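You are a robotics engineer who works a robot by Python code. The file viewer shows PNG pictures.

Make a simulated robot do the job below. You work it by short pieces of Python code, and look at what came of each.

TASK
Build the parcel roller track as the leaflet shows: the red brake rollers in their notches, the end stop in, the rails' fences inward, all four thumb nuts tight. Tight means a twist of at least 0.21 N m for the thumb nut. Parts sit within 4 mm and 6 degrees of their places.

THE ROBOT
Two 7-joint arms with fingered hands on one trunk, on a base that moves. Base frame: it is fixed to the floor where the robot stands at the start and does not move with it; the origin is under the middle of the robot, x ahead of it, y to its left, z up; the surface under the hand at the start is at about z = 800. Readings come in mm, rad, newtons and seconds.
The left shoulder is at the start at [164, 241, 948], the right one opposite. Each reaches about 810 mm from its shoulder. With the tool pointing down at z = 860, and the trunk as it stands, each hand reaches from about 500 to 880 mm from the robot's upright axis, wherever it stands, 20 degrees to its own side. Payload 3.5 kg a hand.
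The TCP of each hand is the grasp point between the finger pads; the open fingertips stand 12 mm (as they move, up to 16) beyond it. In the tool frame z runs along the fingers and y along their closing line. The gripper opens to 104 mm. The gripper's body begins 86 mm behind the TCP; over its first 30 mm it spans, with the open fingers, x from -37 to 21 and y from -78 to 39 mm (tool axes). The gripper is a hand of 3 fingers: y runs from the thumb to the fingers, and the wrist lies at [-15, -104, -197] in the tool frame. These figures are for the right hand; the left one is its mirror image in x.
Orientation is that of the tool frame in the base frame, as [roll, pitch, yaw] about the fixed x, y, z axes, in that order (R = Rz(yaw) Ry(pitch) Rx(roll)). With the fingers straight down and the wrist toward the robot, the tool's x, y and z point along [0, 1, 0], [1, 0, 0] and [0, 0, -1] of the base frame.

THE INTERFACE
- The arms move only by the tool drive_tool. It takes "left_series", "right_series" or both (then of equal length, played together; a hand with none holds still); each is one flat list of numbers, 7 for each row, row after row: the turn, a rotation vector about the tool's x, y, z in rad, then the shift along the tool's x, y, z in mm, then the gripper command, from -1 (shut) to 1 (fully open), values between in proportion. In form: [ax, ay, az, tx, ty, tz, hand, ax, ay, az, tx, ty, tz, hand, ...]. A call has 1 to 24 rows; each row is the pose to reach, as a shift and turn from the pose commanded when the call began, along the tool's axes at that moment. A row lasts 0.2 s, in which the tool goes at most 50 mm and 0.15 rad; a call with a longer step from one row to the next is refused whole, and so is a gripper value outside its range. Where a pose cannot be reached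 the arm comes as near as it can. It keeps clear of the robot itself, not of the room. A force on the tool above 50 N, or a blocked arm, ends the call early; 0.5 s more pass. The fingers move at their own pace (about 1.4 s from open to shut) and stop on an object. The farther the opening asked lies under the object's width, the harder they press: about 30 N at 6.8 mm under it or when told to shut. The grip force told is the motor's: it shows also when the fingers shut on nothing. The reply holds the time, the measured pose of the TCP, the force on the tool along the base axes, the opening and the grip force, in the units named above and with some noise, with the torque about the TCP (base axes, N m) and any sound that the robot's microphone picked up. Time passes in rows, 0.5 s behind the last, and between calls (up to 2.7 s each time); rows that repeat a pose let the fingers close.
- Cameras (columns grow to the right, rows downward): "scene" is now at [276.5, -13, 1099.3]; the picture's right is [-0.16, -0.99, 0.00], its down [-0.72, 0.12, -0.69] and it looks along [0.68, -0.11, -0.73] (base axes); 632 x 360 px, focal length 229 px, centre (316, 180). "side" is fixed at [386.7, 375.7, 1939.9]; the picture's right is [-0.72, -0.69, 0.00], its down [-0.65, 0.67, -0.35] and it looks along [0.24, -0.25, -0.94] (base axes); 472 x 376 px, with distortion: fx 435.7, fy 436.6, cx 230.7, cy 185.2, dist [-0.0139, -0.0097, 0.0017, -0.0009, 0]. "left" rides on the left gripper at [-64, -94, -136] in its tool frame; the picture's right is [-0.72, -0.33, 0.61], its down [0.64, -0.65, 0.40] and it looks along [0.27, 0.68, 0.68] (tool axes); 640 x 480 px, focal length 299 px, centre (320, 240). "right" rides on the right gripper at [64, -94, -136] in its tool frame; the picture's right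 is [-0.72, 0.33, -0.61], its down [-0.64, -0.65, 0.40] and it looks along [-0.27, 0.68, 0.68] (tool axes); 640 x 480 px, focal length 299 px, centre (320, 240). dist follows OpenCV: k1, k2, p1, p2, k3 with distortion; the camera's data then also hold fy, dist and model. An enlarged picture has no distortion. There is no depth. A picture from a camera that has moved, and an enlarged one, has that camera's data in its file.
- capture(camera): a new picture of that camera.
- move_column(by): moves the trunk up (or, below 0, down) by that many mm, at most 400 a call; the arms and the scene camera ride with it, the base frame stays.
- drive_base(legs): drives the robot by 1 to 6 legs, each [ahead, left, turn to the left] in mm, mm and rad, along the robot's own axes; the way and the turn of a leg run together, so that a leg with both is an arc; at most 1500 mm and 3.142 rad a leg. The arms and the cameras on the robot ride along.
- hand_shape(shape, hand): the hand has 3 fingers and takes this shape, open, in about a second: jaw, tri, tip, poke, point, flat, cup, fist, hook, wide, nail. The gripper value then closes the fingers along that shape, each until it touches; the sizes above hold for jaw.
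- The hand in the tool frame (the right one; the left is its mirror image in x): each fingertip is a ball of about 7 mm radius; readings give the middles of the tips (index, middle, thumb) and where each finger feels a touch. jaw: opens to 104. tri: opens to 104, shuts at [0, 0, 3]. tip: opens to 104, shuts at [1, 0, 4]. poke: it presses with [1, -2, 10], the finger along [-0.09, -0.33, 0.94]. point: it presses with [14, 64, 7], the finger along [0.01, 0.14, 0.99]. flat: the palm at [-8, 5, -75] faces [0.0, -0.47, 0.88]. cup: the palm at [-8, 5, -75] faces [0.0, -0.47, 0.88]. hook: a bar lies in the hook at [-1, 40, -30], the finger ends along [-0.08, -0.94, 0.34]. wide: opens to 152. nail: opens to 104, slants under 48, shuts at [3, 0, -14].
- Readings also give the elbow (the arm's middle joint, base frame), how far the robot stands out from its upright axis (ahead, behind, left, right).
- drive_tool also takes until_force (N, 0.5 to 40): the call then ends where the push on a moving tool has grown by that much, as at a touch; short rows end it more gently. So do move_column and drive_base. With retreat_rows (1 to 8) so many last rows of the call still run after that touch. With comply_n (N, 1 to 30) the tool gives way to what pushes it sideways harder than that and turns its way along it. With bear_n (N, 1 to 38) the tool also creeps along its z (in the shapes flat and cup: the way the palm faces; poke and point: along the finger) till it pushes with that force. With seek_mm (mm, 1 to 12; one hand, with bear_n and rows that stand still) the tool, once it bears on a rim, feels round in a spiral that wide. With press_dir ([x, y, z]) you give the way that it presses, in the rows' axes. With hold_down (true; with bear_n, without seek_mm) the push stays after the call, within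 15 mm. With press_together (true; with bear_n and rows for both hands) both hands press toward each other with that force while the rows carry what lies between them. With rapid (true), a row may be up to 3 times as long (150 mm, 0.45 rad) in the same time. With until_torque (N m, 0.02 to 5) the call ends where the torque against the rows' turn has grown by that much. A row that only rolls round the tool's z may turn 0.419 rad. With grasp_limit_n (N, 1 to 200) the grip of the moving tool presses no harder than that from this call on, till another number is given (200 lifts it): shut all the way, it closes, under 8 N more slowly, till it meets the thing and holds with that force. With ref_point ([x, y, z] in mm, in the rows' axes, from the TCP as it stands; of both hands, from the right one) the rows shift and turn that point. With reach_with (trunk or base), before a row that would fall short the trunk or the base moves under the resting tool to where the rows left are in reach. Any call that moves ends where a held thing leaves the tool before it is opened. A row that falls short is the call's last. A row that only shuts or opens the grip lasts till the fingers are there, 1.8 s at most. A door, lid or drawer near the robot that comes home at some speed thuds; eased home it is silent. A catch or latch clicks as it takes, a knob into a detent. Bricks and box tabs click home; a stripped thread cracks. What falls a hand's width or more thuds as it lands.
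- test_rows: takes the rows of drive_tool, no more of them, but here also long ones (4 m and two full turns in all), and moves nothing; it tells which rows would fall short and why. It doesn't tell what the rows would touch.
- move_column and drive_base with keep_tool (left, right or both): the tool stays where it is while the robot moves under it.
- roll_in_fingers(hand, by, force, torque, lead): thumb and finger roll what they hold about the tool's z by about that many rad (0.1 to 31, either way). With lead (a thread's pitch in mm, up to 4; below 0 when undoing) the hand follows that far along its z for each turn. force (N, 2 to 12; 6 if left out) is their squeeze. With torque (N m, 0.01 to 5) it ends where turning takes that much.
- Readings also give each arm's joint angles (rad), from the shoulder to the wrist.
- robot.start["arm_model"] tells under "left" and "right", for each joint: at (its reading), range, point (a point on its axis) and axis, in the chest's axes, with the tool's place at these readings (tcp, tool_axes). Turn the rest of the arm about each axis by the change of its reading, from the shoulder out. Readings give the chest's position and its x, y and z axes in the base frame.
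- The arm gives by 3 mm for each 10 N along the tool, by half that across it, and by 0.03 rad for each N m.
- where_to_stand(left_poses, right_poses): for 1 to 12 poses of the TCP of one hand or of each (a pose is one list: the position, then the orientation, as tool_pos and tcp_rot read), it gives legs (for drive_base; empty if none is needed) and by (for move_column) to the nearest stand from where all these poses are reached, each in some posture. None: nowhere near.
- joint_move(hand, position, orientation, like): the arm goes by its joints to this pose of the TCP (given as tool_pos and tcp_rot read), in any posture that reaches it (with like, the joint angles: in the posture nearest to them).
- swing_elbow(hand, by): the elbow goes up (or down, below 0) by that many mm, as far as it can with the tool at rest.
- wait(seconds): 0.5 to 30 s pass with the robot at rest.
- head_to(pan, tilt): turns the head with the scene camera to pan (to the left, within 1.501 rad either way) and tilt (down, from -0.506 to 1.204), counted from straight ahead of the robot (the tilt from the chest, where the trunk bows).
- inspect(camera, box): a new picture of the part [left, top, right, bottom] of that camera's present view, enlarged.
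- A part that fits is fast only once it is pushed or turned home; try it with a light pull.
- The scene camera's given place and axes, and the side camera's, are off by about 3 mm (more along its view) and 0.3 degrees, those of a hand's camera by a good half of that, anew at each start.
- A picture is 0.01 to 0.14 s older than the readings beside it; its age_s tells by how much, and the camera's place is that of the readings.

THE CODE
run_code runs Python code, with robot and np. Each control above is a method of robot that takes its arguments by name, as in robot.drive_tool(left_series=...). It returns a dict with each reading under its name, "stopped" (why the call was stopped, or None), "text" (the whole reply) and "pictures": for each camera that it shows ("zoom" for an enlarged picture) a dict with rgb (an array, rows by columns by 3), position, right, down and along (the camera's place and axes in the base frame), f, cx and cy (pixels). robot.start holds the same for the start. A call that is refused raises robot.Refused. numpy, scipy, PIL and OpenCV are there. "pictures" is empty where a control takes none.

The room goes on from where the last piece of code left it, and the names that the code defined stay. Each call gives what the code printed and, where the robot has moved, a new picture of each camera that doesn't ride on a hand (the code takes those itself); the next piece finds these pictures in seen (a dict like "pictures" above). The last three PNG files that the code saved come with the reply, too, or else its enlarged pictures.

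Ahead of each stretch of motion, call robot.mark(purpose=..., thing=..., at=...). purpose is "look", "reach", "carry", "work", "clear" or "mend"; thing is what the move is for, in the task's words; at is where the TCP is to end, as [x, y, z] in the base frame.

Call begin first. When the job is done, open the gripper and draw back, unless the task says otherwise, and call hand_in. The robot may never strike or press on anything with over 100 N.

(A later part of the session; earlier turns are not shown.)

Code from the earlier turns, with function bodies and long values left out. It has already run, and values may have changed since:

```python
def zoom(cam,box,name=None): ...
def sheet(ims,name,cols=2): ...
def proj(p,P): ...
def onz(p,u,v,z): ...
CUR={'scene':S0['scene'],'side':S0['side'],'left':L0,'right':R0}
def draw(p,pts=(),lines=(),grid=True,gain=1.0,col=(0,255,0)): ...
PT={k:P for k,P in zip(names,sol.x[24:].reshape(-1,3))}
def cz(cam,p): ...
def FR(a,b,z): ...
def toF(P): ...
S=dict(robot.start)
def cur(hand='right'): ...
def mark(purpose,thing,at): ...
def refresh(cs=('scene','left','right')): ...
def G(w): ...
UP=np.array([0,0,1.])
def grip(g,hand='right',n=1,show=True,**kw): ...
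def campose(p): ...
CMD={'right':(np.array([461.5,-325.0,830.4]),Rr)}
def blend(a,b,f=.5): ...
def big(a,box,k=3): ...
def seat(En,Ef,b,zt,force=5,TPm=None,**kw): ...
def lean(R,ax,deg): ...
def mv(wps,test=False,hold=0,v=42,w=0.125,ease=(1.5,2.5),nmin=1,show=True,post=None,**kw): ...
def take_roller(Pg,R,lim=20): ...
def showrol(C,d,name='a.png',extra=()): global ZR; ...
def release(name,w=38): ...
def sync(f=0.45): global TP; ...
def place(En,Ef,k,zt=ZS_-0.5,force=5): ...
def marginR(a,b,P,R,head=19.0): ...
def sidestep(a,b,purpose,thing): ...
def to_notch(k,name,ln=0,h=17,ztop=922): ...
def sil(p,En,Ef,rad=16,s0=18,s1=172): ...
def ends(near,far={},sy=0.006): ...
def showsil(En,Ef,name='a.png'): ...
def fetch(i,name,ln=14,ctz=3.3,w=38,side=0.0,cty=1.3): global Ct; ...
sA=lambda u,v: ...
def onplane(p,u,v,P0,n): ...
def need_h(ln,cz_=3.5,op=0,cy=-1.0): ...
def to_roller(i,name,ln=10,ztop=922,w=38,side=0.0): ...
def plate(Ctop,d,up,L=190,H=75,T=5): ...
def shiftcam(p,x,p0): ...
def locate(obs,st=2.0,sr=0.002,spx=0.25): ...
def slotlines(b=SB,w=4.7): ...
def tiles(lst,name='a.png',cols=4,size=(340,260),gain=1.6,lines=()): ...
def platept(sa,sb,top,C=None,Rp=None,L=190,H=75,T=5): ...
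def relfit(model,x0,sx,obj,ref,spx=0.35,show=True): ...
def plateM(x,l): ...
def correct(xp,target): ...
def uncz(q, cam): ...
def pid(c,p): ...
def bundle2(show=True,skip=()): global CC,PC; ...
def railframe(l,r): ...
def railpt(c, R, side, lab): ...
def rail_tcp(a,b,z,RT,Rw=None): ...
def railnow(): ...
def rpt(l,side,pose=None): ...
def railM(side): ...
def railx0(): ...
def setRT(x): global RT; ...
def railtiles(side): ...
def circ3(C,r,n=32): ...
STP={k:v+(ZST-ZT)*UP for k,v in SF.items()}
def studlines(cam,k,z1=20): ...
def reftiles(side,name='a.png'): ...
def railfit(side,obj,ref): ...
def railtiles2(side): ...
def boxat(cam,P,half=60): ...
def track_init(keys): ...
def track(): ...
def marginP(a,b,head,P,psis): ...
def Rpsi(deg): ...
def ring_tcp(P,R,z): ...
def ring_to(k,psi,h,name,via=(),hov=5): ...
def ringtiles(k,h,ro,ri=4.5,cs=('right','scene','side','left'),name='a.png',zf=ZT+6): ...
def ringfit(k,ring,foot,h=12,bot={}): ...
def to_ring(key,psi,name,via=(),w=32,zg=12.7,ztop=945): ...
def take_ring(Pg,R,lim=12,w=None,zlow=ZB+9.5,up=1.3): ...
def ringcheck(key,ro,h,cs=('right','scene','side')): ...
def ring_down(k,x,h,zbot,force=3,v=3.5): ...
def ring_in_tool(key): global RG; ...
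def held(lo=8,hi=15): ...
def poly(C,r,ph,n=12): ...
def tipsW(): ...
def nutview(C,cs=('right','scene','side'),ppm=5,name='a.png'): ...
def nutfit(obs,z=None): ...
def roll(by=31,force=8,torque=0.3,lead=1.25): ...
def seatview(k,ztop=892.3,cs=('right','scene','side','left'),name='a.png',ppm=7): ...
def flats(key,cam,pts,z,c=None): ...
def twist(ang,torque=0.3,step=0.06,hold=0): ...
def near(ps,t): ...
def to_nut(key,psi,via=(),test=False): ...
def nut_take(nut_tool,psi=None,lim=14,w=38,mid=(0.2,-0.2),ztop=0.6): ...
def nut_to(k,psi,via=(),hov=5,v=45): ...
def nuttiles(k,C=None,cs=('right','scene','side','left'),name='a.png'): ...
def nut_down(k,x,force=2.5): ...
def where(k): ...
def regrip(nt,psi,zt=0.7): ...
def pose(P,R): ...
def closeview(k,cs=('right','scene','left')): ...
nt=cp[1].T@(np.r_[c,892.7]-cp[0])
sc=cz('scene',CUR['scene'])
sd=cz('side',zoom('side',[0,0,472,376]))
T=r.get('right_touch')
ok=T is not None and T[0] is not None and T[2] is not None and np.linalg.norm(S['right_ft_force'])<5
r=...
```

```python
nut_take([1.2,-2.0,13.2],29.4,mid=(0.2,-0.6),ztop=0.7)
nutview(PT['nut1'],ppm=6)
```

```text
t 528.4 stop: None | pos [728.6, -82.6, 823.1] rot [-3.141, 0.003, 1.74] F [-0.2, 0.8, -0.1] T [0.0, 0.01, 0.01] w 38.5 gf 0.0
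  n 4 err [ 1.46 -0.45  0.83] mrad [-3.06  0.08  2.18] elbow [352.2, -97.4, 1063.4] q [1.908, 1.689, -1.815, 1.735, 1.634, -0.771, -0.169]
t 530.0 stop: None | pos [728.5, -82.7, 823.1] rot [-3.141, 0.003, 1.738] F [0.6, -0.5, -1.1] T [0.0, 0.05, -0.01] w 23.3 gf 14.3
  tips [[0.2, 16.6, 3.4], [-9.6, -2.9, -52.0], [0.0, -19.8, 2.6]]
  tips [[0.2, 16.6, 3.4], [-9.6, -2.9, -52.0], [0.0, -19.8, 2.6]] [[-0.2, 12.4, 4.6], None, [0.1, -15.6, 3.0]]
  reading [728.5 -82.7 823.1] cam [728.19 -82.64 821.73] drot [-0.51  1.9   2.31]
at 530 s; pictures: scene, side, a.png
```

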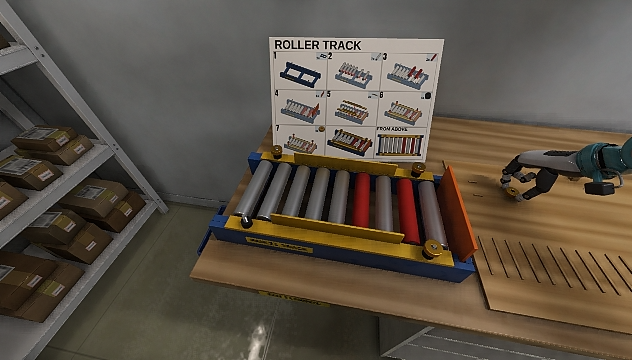

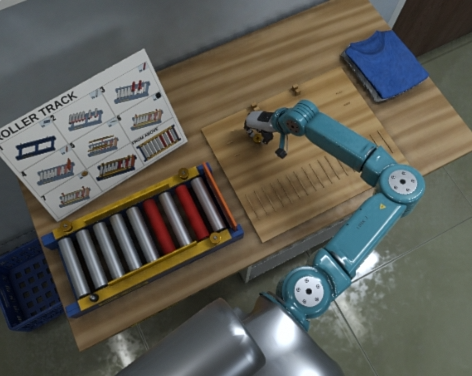

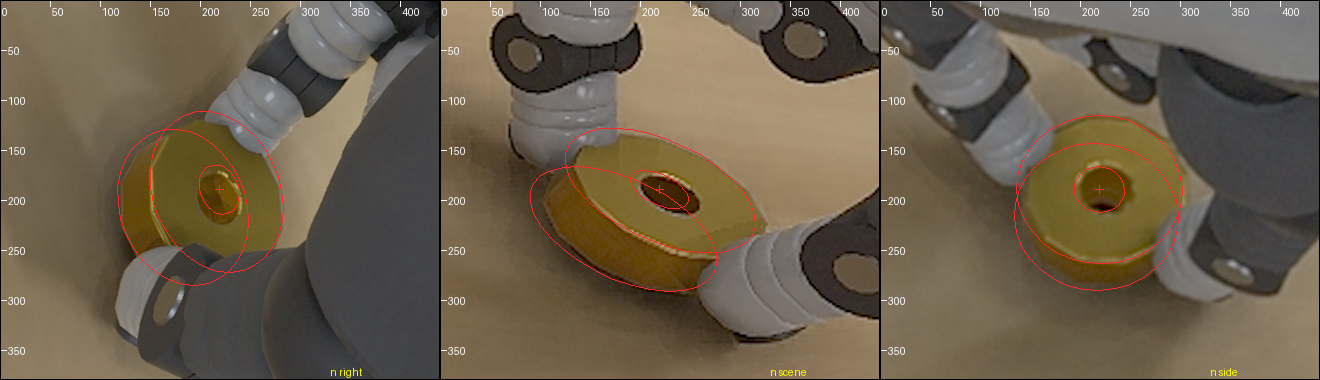

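```python
RG=np.array([0.1,-1.5,-0.4])
nut_to('nl',45,via=[dict(P=FR(60,-130,950),r=120)],hov=4.5,v=46)
nuttiles('nl')
```

```text
t 534.6 stop: None | pos [706.3, 521.6, 912.3] rot [3.133, -0.002, 2.007] F [0.0, -0.1, -0.3] T [-0.01, -0.01, -0.02] w 22.4 gf 14.2
  n 21 err [-0.28  0.05  0.05] mrad [ 5.45 -6.93 -3.1 ] elbow [656.3, 188.5, 1129.9] q [2.026, 0.15, -1.616, 1.984, 1.093, -1.382, 1.478]
  tips [[0.2, 16.6, 3.4], [-9.4, -1.8, -59.2], [-0.8, -18.5, 3.0]] [[0.1, 13.6, 4.5], None, [-0.4, -13.9, 3.3]]
  reading [706.3 521.6 912.3] cam [705.81 522.17 912.88] drot [-0.94  0.93 -0.23]
nut top - stud top [-0.37  0.08 18.7 ]
at 535 s; pictures: scene, side, a.png
```

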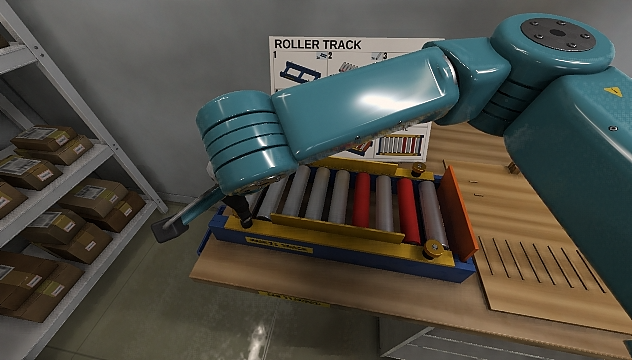

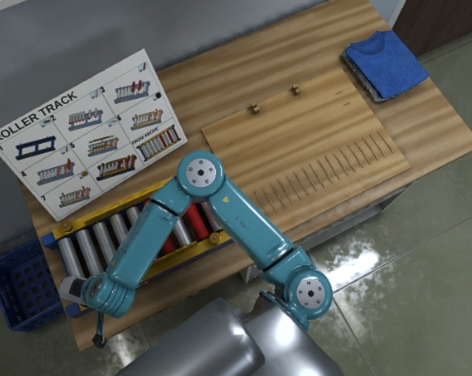

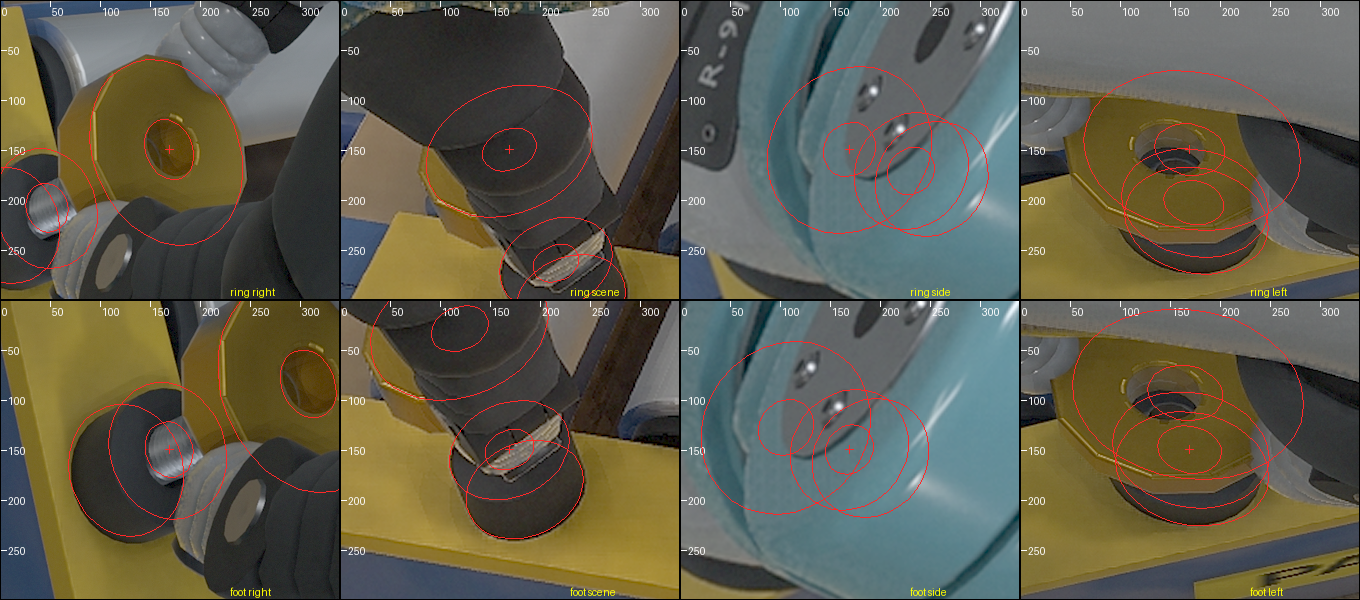

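```python
x=ringfit('nl',ring={'right':(171,148),'left':(149,148),'scene':(165,149)},foot={'right':(172,155),'left':(165,149),'scene':(171,148)})
```

```text
res {'ringri': [-0.1, -0.2], 'ringle': [0.1, 0.1], 'ringsc': [0.1, -0.2], 'footri': [0.1, 0.2], 'footle': [-0.1, -0.1], 'footsc': [-0.1, 0.2]}
x [-95.0605, 162.6042, 911.5796] sd [0.308, 0.201, 0.6348]
{'left': [-0.5, -0.5, -0.2], 'right': [0.2, 1.1, -0.2], 'scene': [-0.1, 0.0, 0.2]}
ring top - stud top [ 0.64  1.7  17.43]
at 535 s; pictures: none, as the robot has not moved
```

```python
r=nut_down('nl',x)
seatview('nl',897.4); where('nl')
```

```text
t 537.1 stop: stopped in row 10 (right hand): the force on the tool changed by as much as was asked; the commanded pose now lies on the row's line, as far along as the tool got | pos [704.6, 521.8, 897.4] rot [3.134, -0.003, 2.008] F [0.8, 2.7, -0.9] T [0.02, 0.02, 0.02] w 22.0 gf 14.4
  n 11 err [-0.48  1.43  3.88] mrad [ 2.95 -1.72 -0.17] elbow [657.3, 185.6, 1119.8] q [1.998, 0.154, -1.642, 1.997, 1.051, -1.374, 1.494]
  >> stopped in row 10 (right hand): the force on the tool changed by as much as was asked; the commanded pose now lies on the row's line, as far along as the tool got
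  reading [704.6 521.8 897.4] cam [704.69 521.02 897.26] drot [-0.31 -1.34  1.52]
nut top over stud top 2.344467078612979 [[0.2, 16.6, 3.4], [-9.4, -1.8, -59.2], [-0.8, -18.5, 3.0]] [[0.2, 14.0, 3.3], None, [-0.4, -12.7, 3.5]]
stud in tool [0.02 0.32 3.22] psi 44.90443450524323 elbow [657.3, 185.6, 1119.8] q [1.998, 0.154, -1.642, 1.997, 1.051, -1.374, 1.494]
at 537 s; pictures: scene, side, a.png
```

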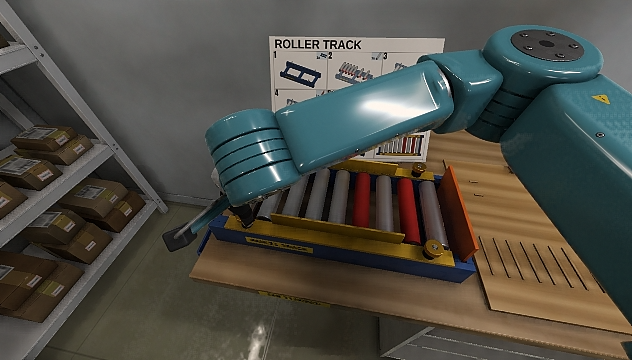

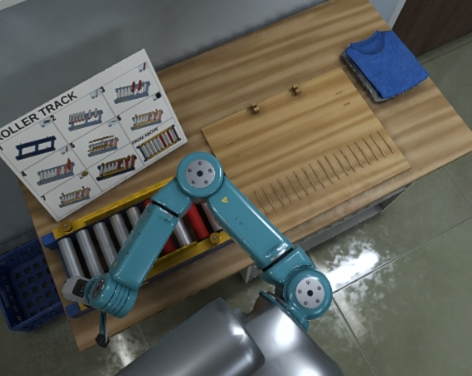

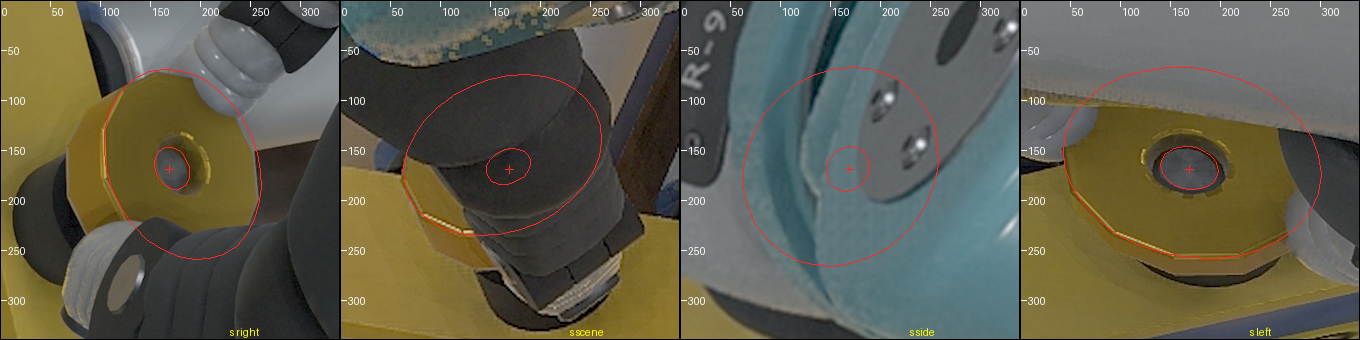

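```python
r=roll(by=26,torque=0.08); where('nl'); closeview('nl')
```

```text
t 592.5 stop: the twist at the wrist rose to the torque asked for | pos [706.1, 520.1, 893.6] rot [-3.141, -0.004, 2.008] F [0.0, -0.8, -0.5] T [-0.01, 0.0, -0.01] w 31.4 gf 0.0
  >> fingers rolled: 20.054
  >> strokes: 28
  >> stopped: the twist at the wrist rose to the torque asked for
  tips [[-0.1, 21.5, 4.0], [-8.5, -2.7, -51.8], [0.0, -23.1, 2.3]] [[0.2, 14.0, 3.3], None, [-0.4, -12.7, 3.5]]
  reading [706.1 520.1 893.6] cam [705.68 520.7  893.38] drot [ 0.25 -0.18  1.89]
stud in tool [ 1.03 -0.42 -0.6 ] psi 44.90741066157716 elbow [660.6, 183.3, 1119.7] q [1.988, 0.157, -1.646, 1.993, 1.047, -1.368, 1.491]
at 593 s; pictures: scene, side, a.png
```

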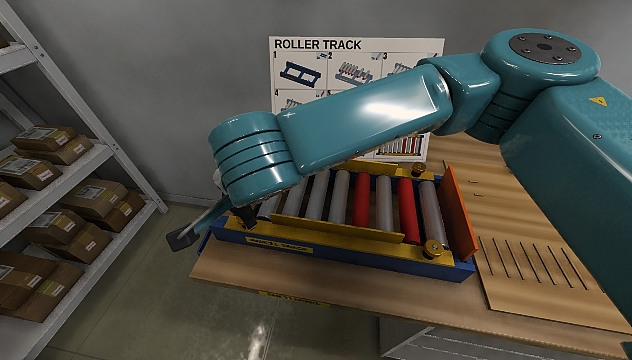

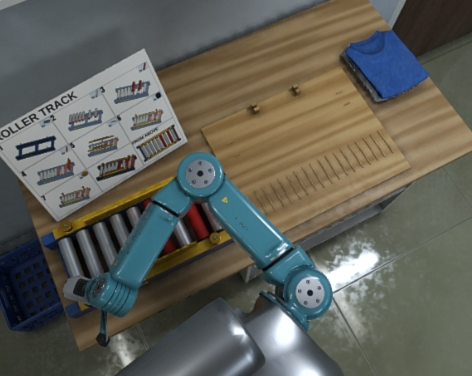

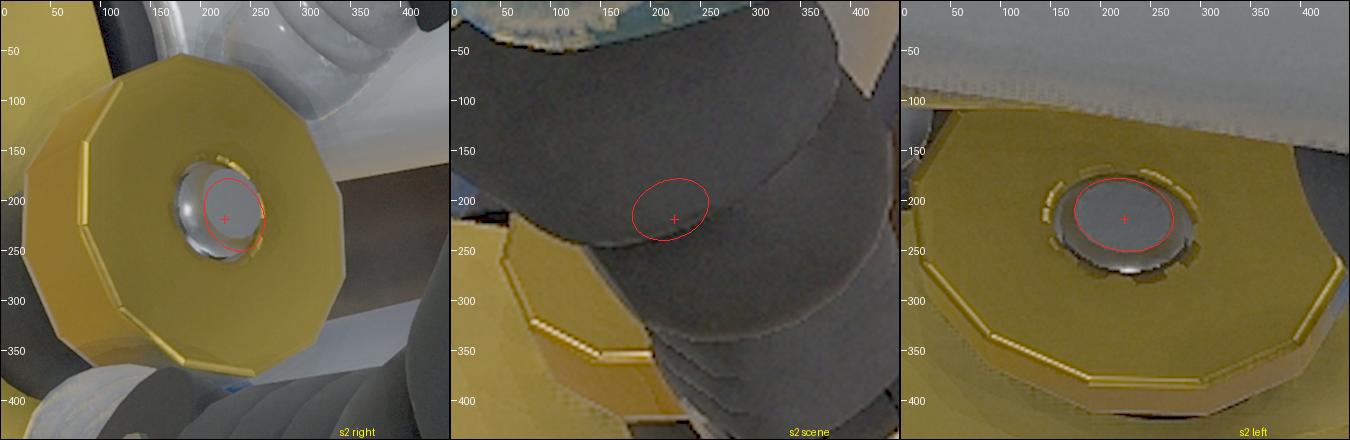

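```python
c,ps=flats('s2','right',[(182,54),(123,81),(85,142),(83,224),(120,306),(186,362),(255,374),(313,341),(345,275),(341,195),(250,71)],892.7)
cp=campose(CUR['right']); nt=cp[1].T@(np.r_[c,892.7]-cp[0]); print(nt,cp[0],near(ps,45))
```

```text
right centre [705.14 521.95] psi of flats 12.031671282980689 rms 0.13453097484401555
[1.36 0.05 0.69] [705.68 520.7  893.39] 42.03167128298069
at 593 s; pictures: none, as the robot has not moved
```

```python
r=regrip(nt,42.0)
T=r.get('right_touch'); ok=T is not None and T[0] is not None and T[2] is not None and np.linalg.norm(S['right_ft_force'])<5
sync(); where('nl')
if ok:
    r=twist(0.84,step=0.07); where('nl')
closeview('nl')
```

```text
t 594.1 stop: None | pos [704.1, 521.2, 892.3] rot [3.134, -0.002, 1.962] F [0.2, 1.8, 0.9] T [-0.02, -0.01, 0.05] w 18.5 gf 29.8
  n 2 err [-1.26 -0.04  0.14] mrad [ 4.73 -6.27  4.26] elbow [659.2, 193.9, 1118.4] q [1.988, 0.133, -1.651, 1.993, 1.035, -1.407, 1.55]
  tips [[1.1, 18.3, 4.5], [-7.6, -3.9, -54.1], [-0.6, -17.0, 3.1]] [[0.5, 14.8, 4.0], None, [-0.7, -12.6, 2.8]]
  reading [704.1 521.2 892.3] cam [703.56 520.32 892.74] drot [-1.3  -2.1   1.72]
stud in tool [-0.21  0.47 -1.83] psi 42.132086492334984 elbow [659.2, 193.9, 1118.4] q [1.988, 0.133, -1.651, 1.993, 1.035, -1.407, 1.55]
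t 598.0 stop: stopped in row 10 (right hand): the torque grew by the amount asked; the commanded pose is now the measured one | pos [703.2, 516.3, 892.1] rot [3.132, 0.007, 1.327] F [-5.2, -10.3, 2.2] T [0.0, 0.01, 0.13] w 17.5 gf 30.1
  >> stopped in row 10 (right hand): the torque grew by the amount asked; the commanded pose is now the measured one
  turned [-0.   -0.01  0.63] tips [[-0.6, 17.6, 4.3], [-8.6, -1.7, -59.4], [2.7, -17.0, 2.5]] [[1.8, 13.7, 4.0], None, [4.1, -13.1, 2.8]]
  reading [703.2 516.3 892.1] cam [703.39 517.19 891.98] drot [1.56 1.54 0.48]
stud in tool [ 2.11  0.65 -1.96] psi 5.8717547407325705 elbow [654.8, 257.1, 1114.1] q [1.979, -0.082, -1.639, 1.815, 1.143, -1.806, 2.087]
at 598 s; pictures: scene, side, a.png
```

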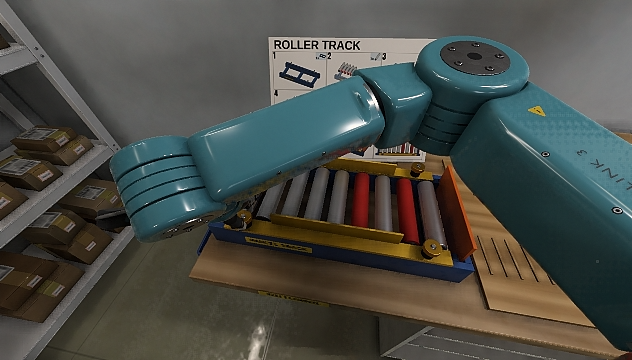

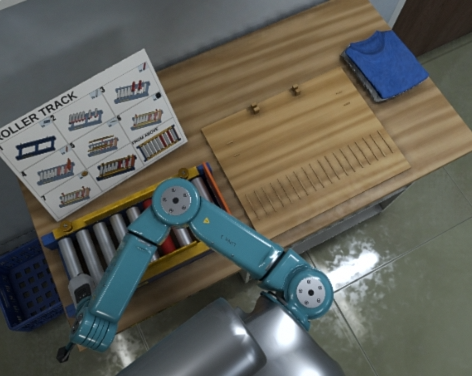

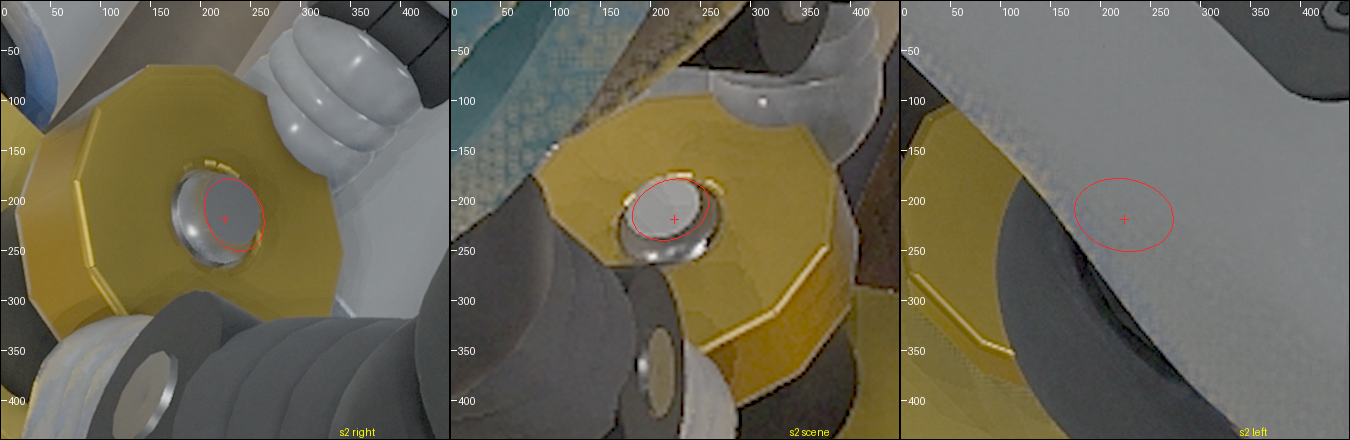

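```python
c,ps=flats('s2','right',[(148,66),(99,108),(77,182),(93,268),(341,252),(328,178),(216,66)],892.7)
cp=campose(CUR['right']); nt=cp[1].T@(np.r_[c,892.7]-cp[0]); print(nt,cp[0])
flats('s2','scene',[(258,348),(326,314),(376,245),(384,170),(89,178)],892.7)
lst=[]
for k in ('fl','fr','nr'):
    C=STP[k].copy(); C[2]=892.7; lst.append((k,'scene',C,10))
tiles(lst,'a.png',size=(440,400),cols=3,gain=2.3)
```

```text
right centre [704.9  522.02] psi of flats 15.829336023326348 rms 0.20977413424400537
[ 5.05  0.32 -0.74] [703.39 517.19 891.98]
scene centre [705.68 520.52] psi of flats 12.860236500955622 rms 0.6104264525718432
at 598 s; pictures: a.png
```

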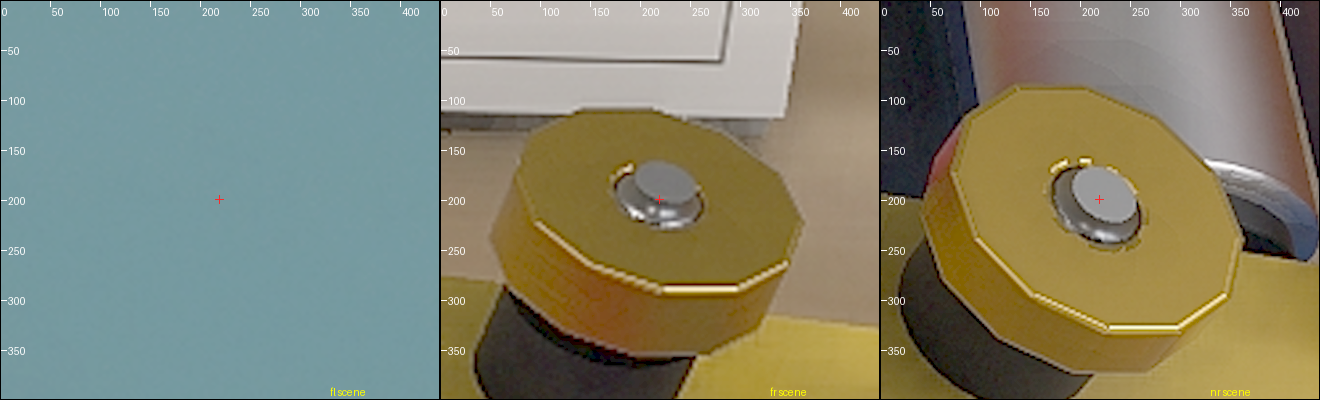

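```python
R=Rpsi(45.8); T=np.r_[c,892.0]-R@np.array([0.1,0.2,0])
mark('mend','thumb nut',T)
grip(G(38))
CMD['right']=blend(cur(),campose(robot.capture(camera='right')['pictures']['right']),.5)
r=mv([dict(P=T,R=R)],v=8,w=.13,ease=(1,1.5))
sync(); refresh(('scene','left')); where('nl'); closeview('nl')
```

```text
t 600.5 stop: None | pos [700.7, 513.6, 892.3] rot [3.135, 0.014, 1.33] F [0.4, -0.7, -0.6] T [0.01, -0.03, 0.02] w 38.2 gf 0.0
  tips [[0.5, 25.8, 3.7], [-8.0, -2.7, -50.2], [1.2, -27.3, 3.0]]
t 602.3 stop: None | pos [708.0, 528.8, 890.5] rot [3.125, -0.01, 2.021] F [-0.6, -0.3, -0.6] T [0.01, -0.02, 0.02] w 38.9 gf 0.0
  n 7 err [ 3.23  6.96 -1.5 ] mrad [ 16.24 -10.56  -3.14] elbow [659.1, 191.0, 1113.9] q [1.957, 0.138, -1.646, 1.969, 1.011, -1.358, 1.48]
  reading [708.  528.8 890.5] cam [707.98 528.5  891.4 ] drot [-0.21  2.91 -0.96]
stud in tool [-3.04 -2.62 -2.65] psi 45.70552590518188 elbow [659.1, 191.0, 1113.9] q [1.957, 0.138, -1.646, 1.969, 1.011, -1.358, 1.48]
at 602 s; pictures: scene, side, a.png
```

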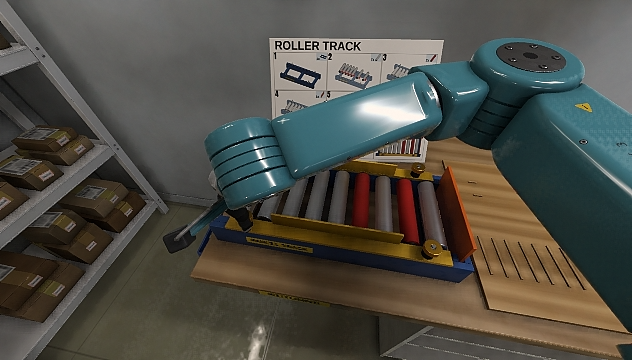

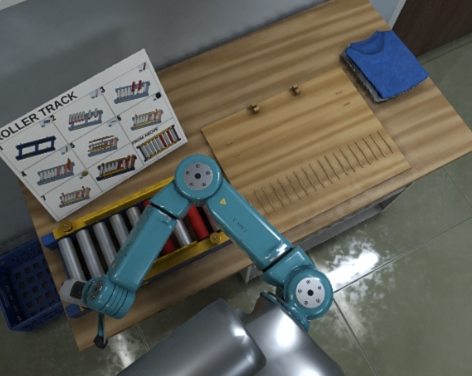

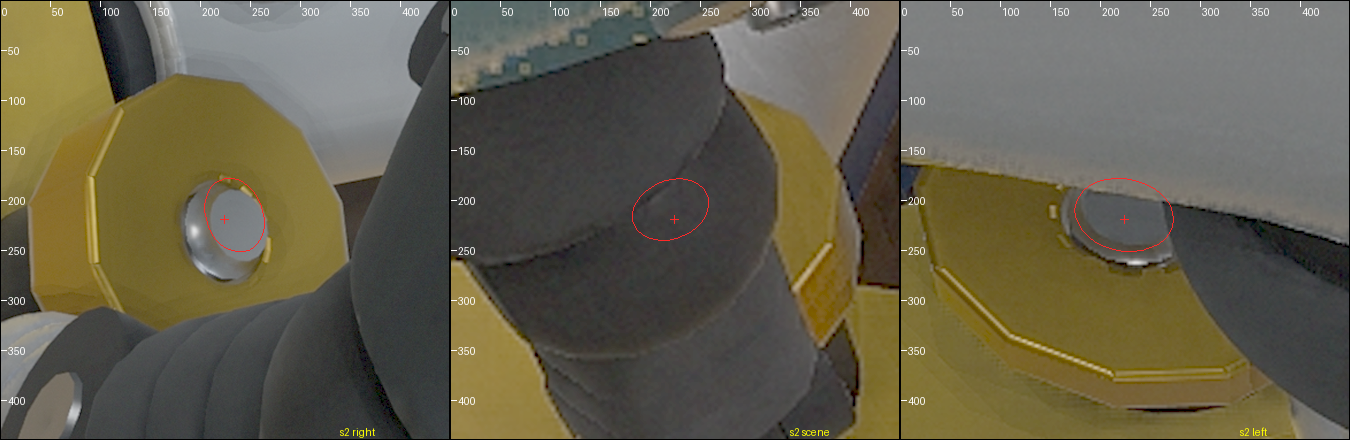

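```python
c,ps=flats('s2','right',[(176,74),(123,108),(92,177),(95,263),(243,83),(301,130),(340,201)],892.7)
cp=campose(CUR['right']); nt=cp[1].T@(np.r_[c,892.7]-cp[0]); print(nt,cp[0])
CMD['right']=(cp[0],blend(cur(),cp,.5)[1])
R=Rpsi(near(ps,45)); T=np.r_[c,892.0]-R@np.array([0.0,0.2,0]); print(T)
r=mv([dict(P=T,R=R)],v=5,w=.1,ease=(.5,1))
sync(); refresh(('scene','left')); where('nl'); closeview('nl')
```

```text
right centre [704.61 520.3 ] psi of flats 16.775025936528237 rms 0.08972414643418301
[-5.92 -6.57 -1.46] [707.98 528.51 891.39]
[704.44 520.2  892.  ]
t 603.2 stop: None | pos [703.3, 521.1, 891.4] rot [-3.14, -0.002, 2.037] F [-0.1, -0.9, 0.3] T [0.01, 0.0, -0.04] w 38.9 gf 0.0
  n 3 err [-1.14  0.9  -0.6 ] mrad [ 1.07  2.32 -4.07] elbow [659.7, 181.4, 1114.9] q [1.96, 0.164, -1.641, 1.995, 1.033, -1.358, 1.456]
  reading [703.3 521.1 891.4] cam [704.41 520.05 893.07] drot [1.37 0.87 3.2 ]
stud in tool [ 0.11  1.18 -2.04] psi 46.71141220055984 elbow [659.7, 181.4, 1114.9] q [1.96, 0.164, -1.641, 1.995, 1.033, -1.358, 1.456]
at 603 s; pictures: scene, side, a.png
```

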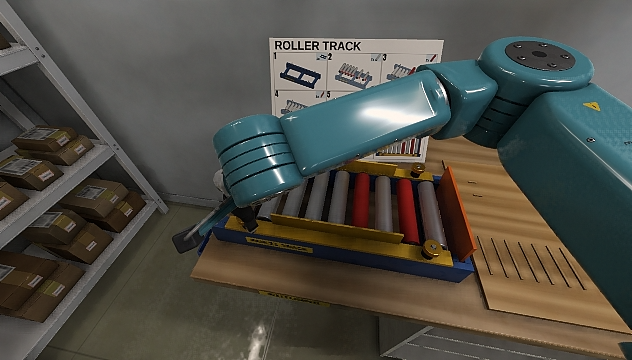

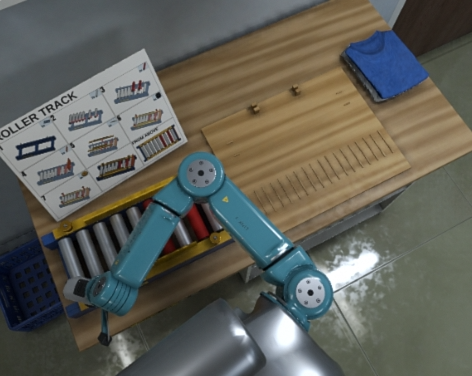

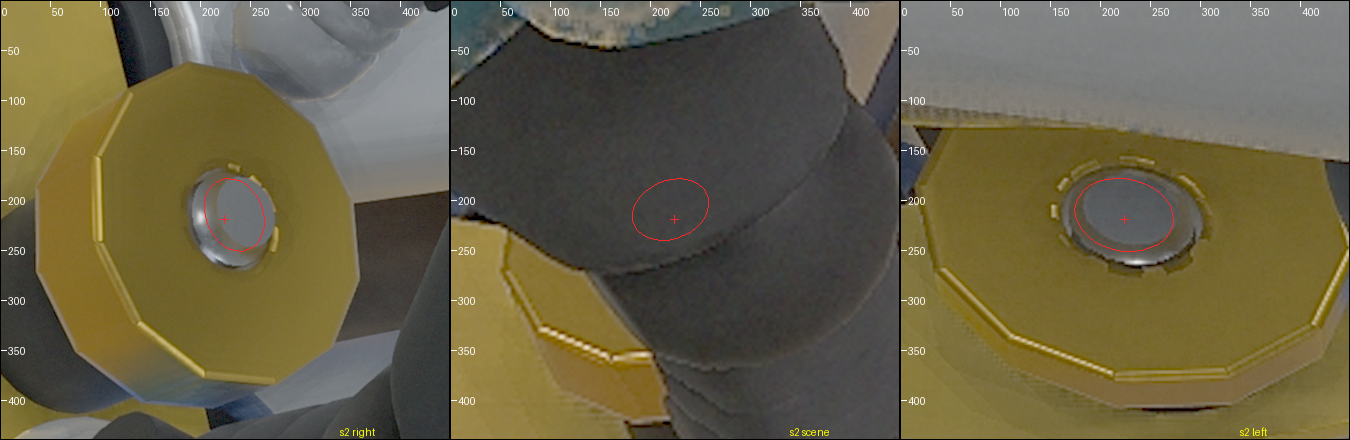

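```python
c,ps=flats('s2','right',[(188,62),(132,90),(98,156),(100,241),(138,323),(204,373),(273,382),(359,281),(353,205),(315,127),(255,76)],892.7)
cp=campose(CUR['right']); nt=cp[1].T@(np.r_[c,892.7]-cp[0]); print(nt)
if np.abs(nt[:2]).max()<1.8:
    mark('work','thumb nut',cur()[0])
    r=grip(-1,grasp_limit_n=30); print(r.get('right_touch'))
    r=twist(0.45,torque=0.28,step=0.05); where('nl'); closeview('nl')
```

```text
right centre [705.84 520.7 ] psi of flats 15.853715254419043 rms 0.2189939895306864
[-0.09  1.58  0.35]
t 605.0 stop: None | pos [703.7, 521.1, 891.0] rot [-3.14, -0.002, 2.037] F [-0.5, -0.2, 0.2] T [0.0, -0.01, -0.02] w 21.5 gf 29.9
  tips [[0.8, 17.8, 3.2], [-8.9, -3.0, -52.9], [0.6, -16.8, 2.0]]
[[1.5, 14.1, 3.4], None, [0.4, -12.1, 1.6]]
t 607.4 stop: stopped in row 8 (right hand): the torque grew by the amount asked; the commanded pose is now the measured one | pos [704.4, 521.7, 891.4] rot [-3.141, -0.004, 1.689] F [0.1, -0.1, -0.2] T [-0.02, -0.05, 0.28] w 20.8 gf 29.4
  >> stopped in row 8 (right hand): the torque grew by the amount asked; the commanded pose is now the measured one
  turned [-0.    0.    0.35] tips [[2.7, 17.0, 4.1], [-8.8, -1.9, -59.1], [-5.4, -16.9, 2.1]] [[0.2, 14.6, 3.5], None, [-3.0, -12.4, 1.9]]
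  reading [704.4 521.7 891.4] cam [703.83 522.49 891.73] drot [-1.34  1.8   1.35]
stud in tool [-0.25  1.   -2.29] psi 26.620359345986365 elbow [659.4, 221.7, 1117.8] q [1.969, 0.038, -1.644, 1.927, 1.052, -1.588, 1.787]
at 607 s; pictures: scene, side, a.png
```

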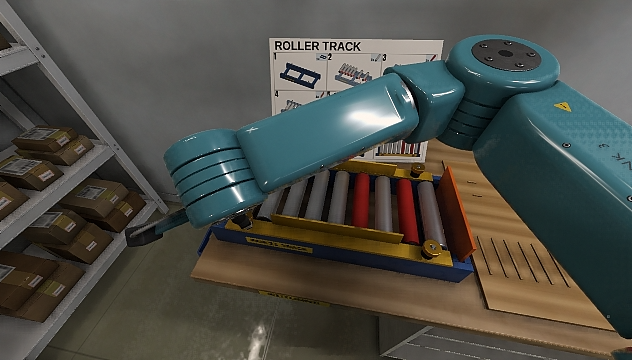

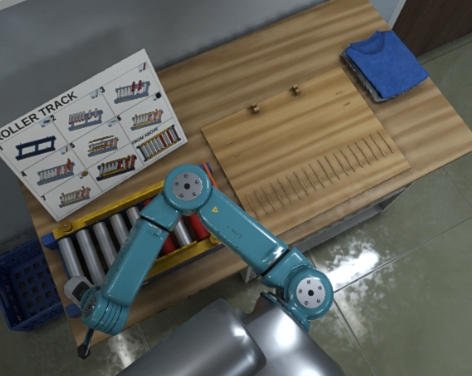

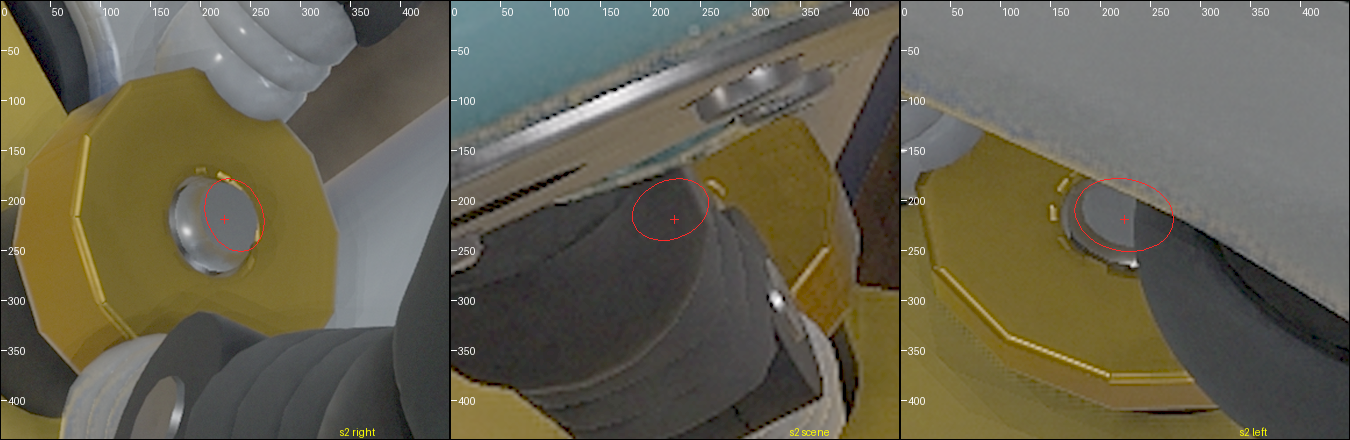

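```python
release('thumb nut',44)
CMD['right']=blend(cur(),campose(robot.capture(camera='right')['pictures']['right']),.5)
P0=CMD['right'][0]; T=np.array([735.,90,1040])
wp=[dict(P=[P0[0],P0[1],985],r=50,s=.7),dict(P=T,R=Rpsi(30),g=1.0)]
mark('clear','thumb nut',T)
r=mv(wp)
sync(); refresh(('scene','left','side'))
```

```text
t 608.8 stop: None | pos [704.4, 521.5, 891.7] rot [-3.139, 0.0, 1.68] F [0.4, 0.4, -0.4] T [0.03, 0.03, -0.01] w 45.3 gf 0.1
  tips [[-0.1, 28.6, 4.1], [-8.6, -4.2, -48.8], [-1.0, -30.1, 3.4]]
t 612.5 stop: None | pos [736.1, 87.6, 1039.5] rot [-3.141, -0.002, 1.752] F [-0.4, -0.4, -0.4] T [-0.02, -0.02, -0.01] w 94.0 gf 0.1
  n 16 err [ 1.1 -2.4 -0.5] mrad [1.86 0.94 3.71] elbow [435.2, -86.1, 1101.1] q [2.037, 1.386, -1.222, 2.032, 1.562, -1.477, 0.483]
  reading [ 736.1   87.6 1039.5] cam [ 736.76   87.13 1039.19] drot [-0.51 -0.99  0.81]
at 613 s; pictures: scene, side
```

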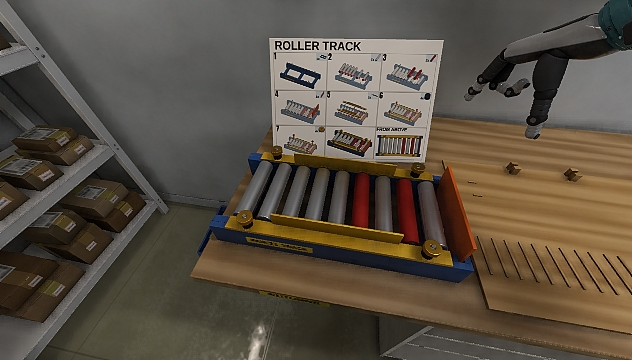

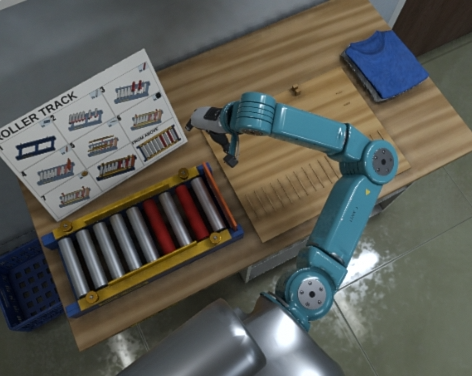

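```python
a=zoom('scene',[200,135,490,300]); b=zoom('side',[30,140,260,323]); c1=zoom('scene',[325,120,435,165]); d=zoom('scene',[268,36,448,166])
sheet([draw(k,gain=1.5) for k in (a,b,c1,d)],'final.png',2)
lst=[];L=[]
for k in ('fl','fr','nl','nr'):
    C=STP[k].copy(); C[2]=892.6; L+=[circ3(C,13.7),circ3(STP[k],3.1)]
    lst.append((k,'scene',C-8*UP,5.5))
for k in ('fl','fr','nl','nr'):
    C=STP[k].copy(); C[2]=892.6; lst.append((k,'side',C-8*UP,5.5))
tiles(lst,'a.png',size=(340,300),cols=4,gain=2.0,lines=L)
```

```text
at 613 s; pictures: final.png, a.png
```

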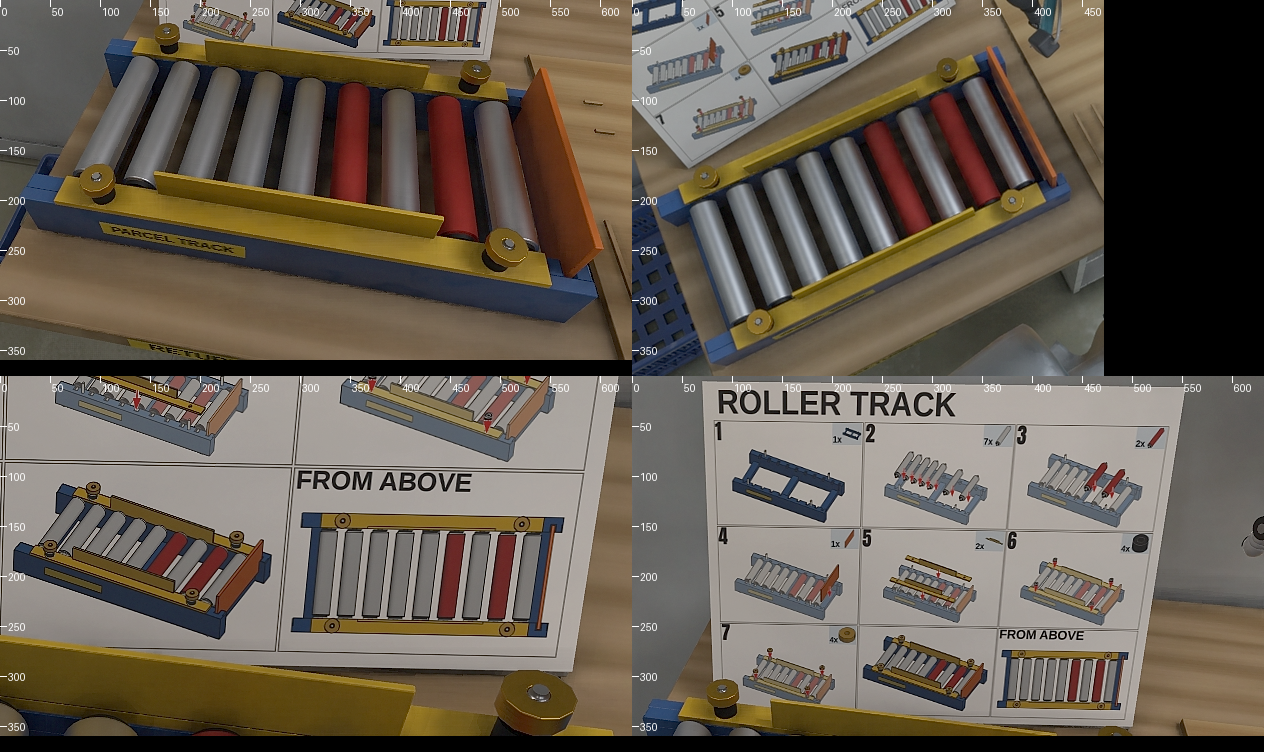

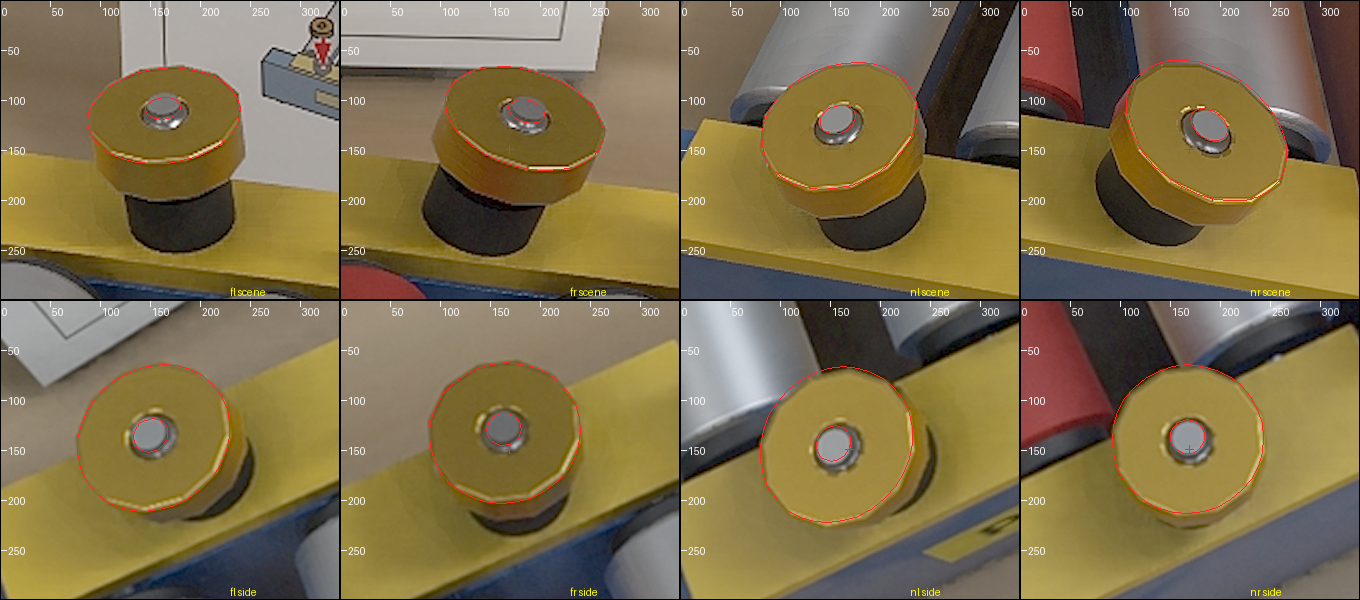

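Request:
hand_in()

```text
Handed in.
```

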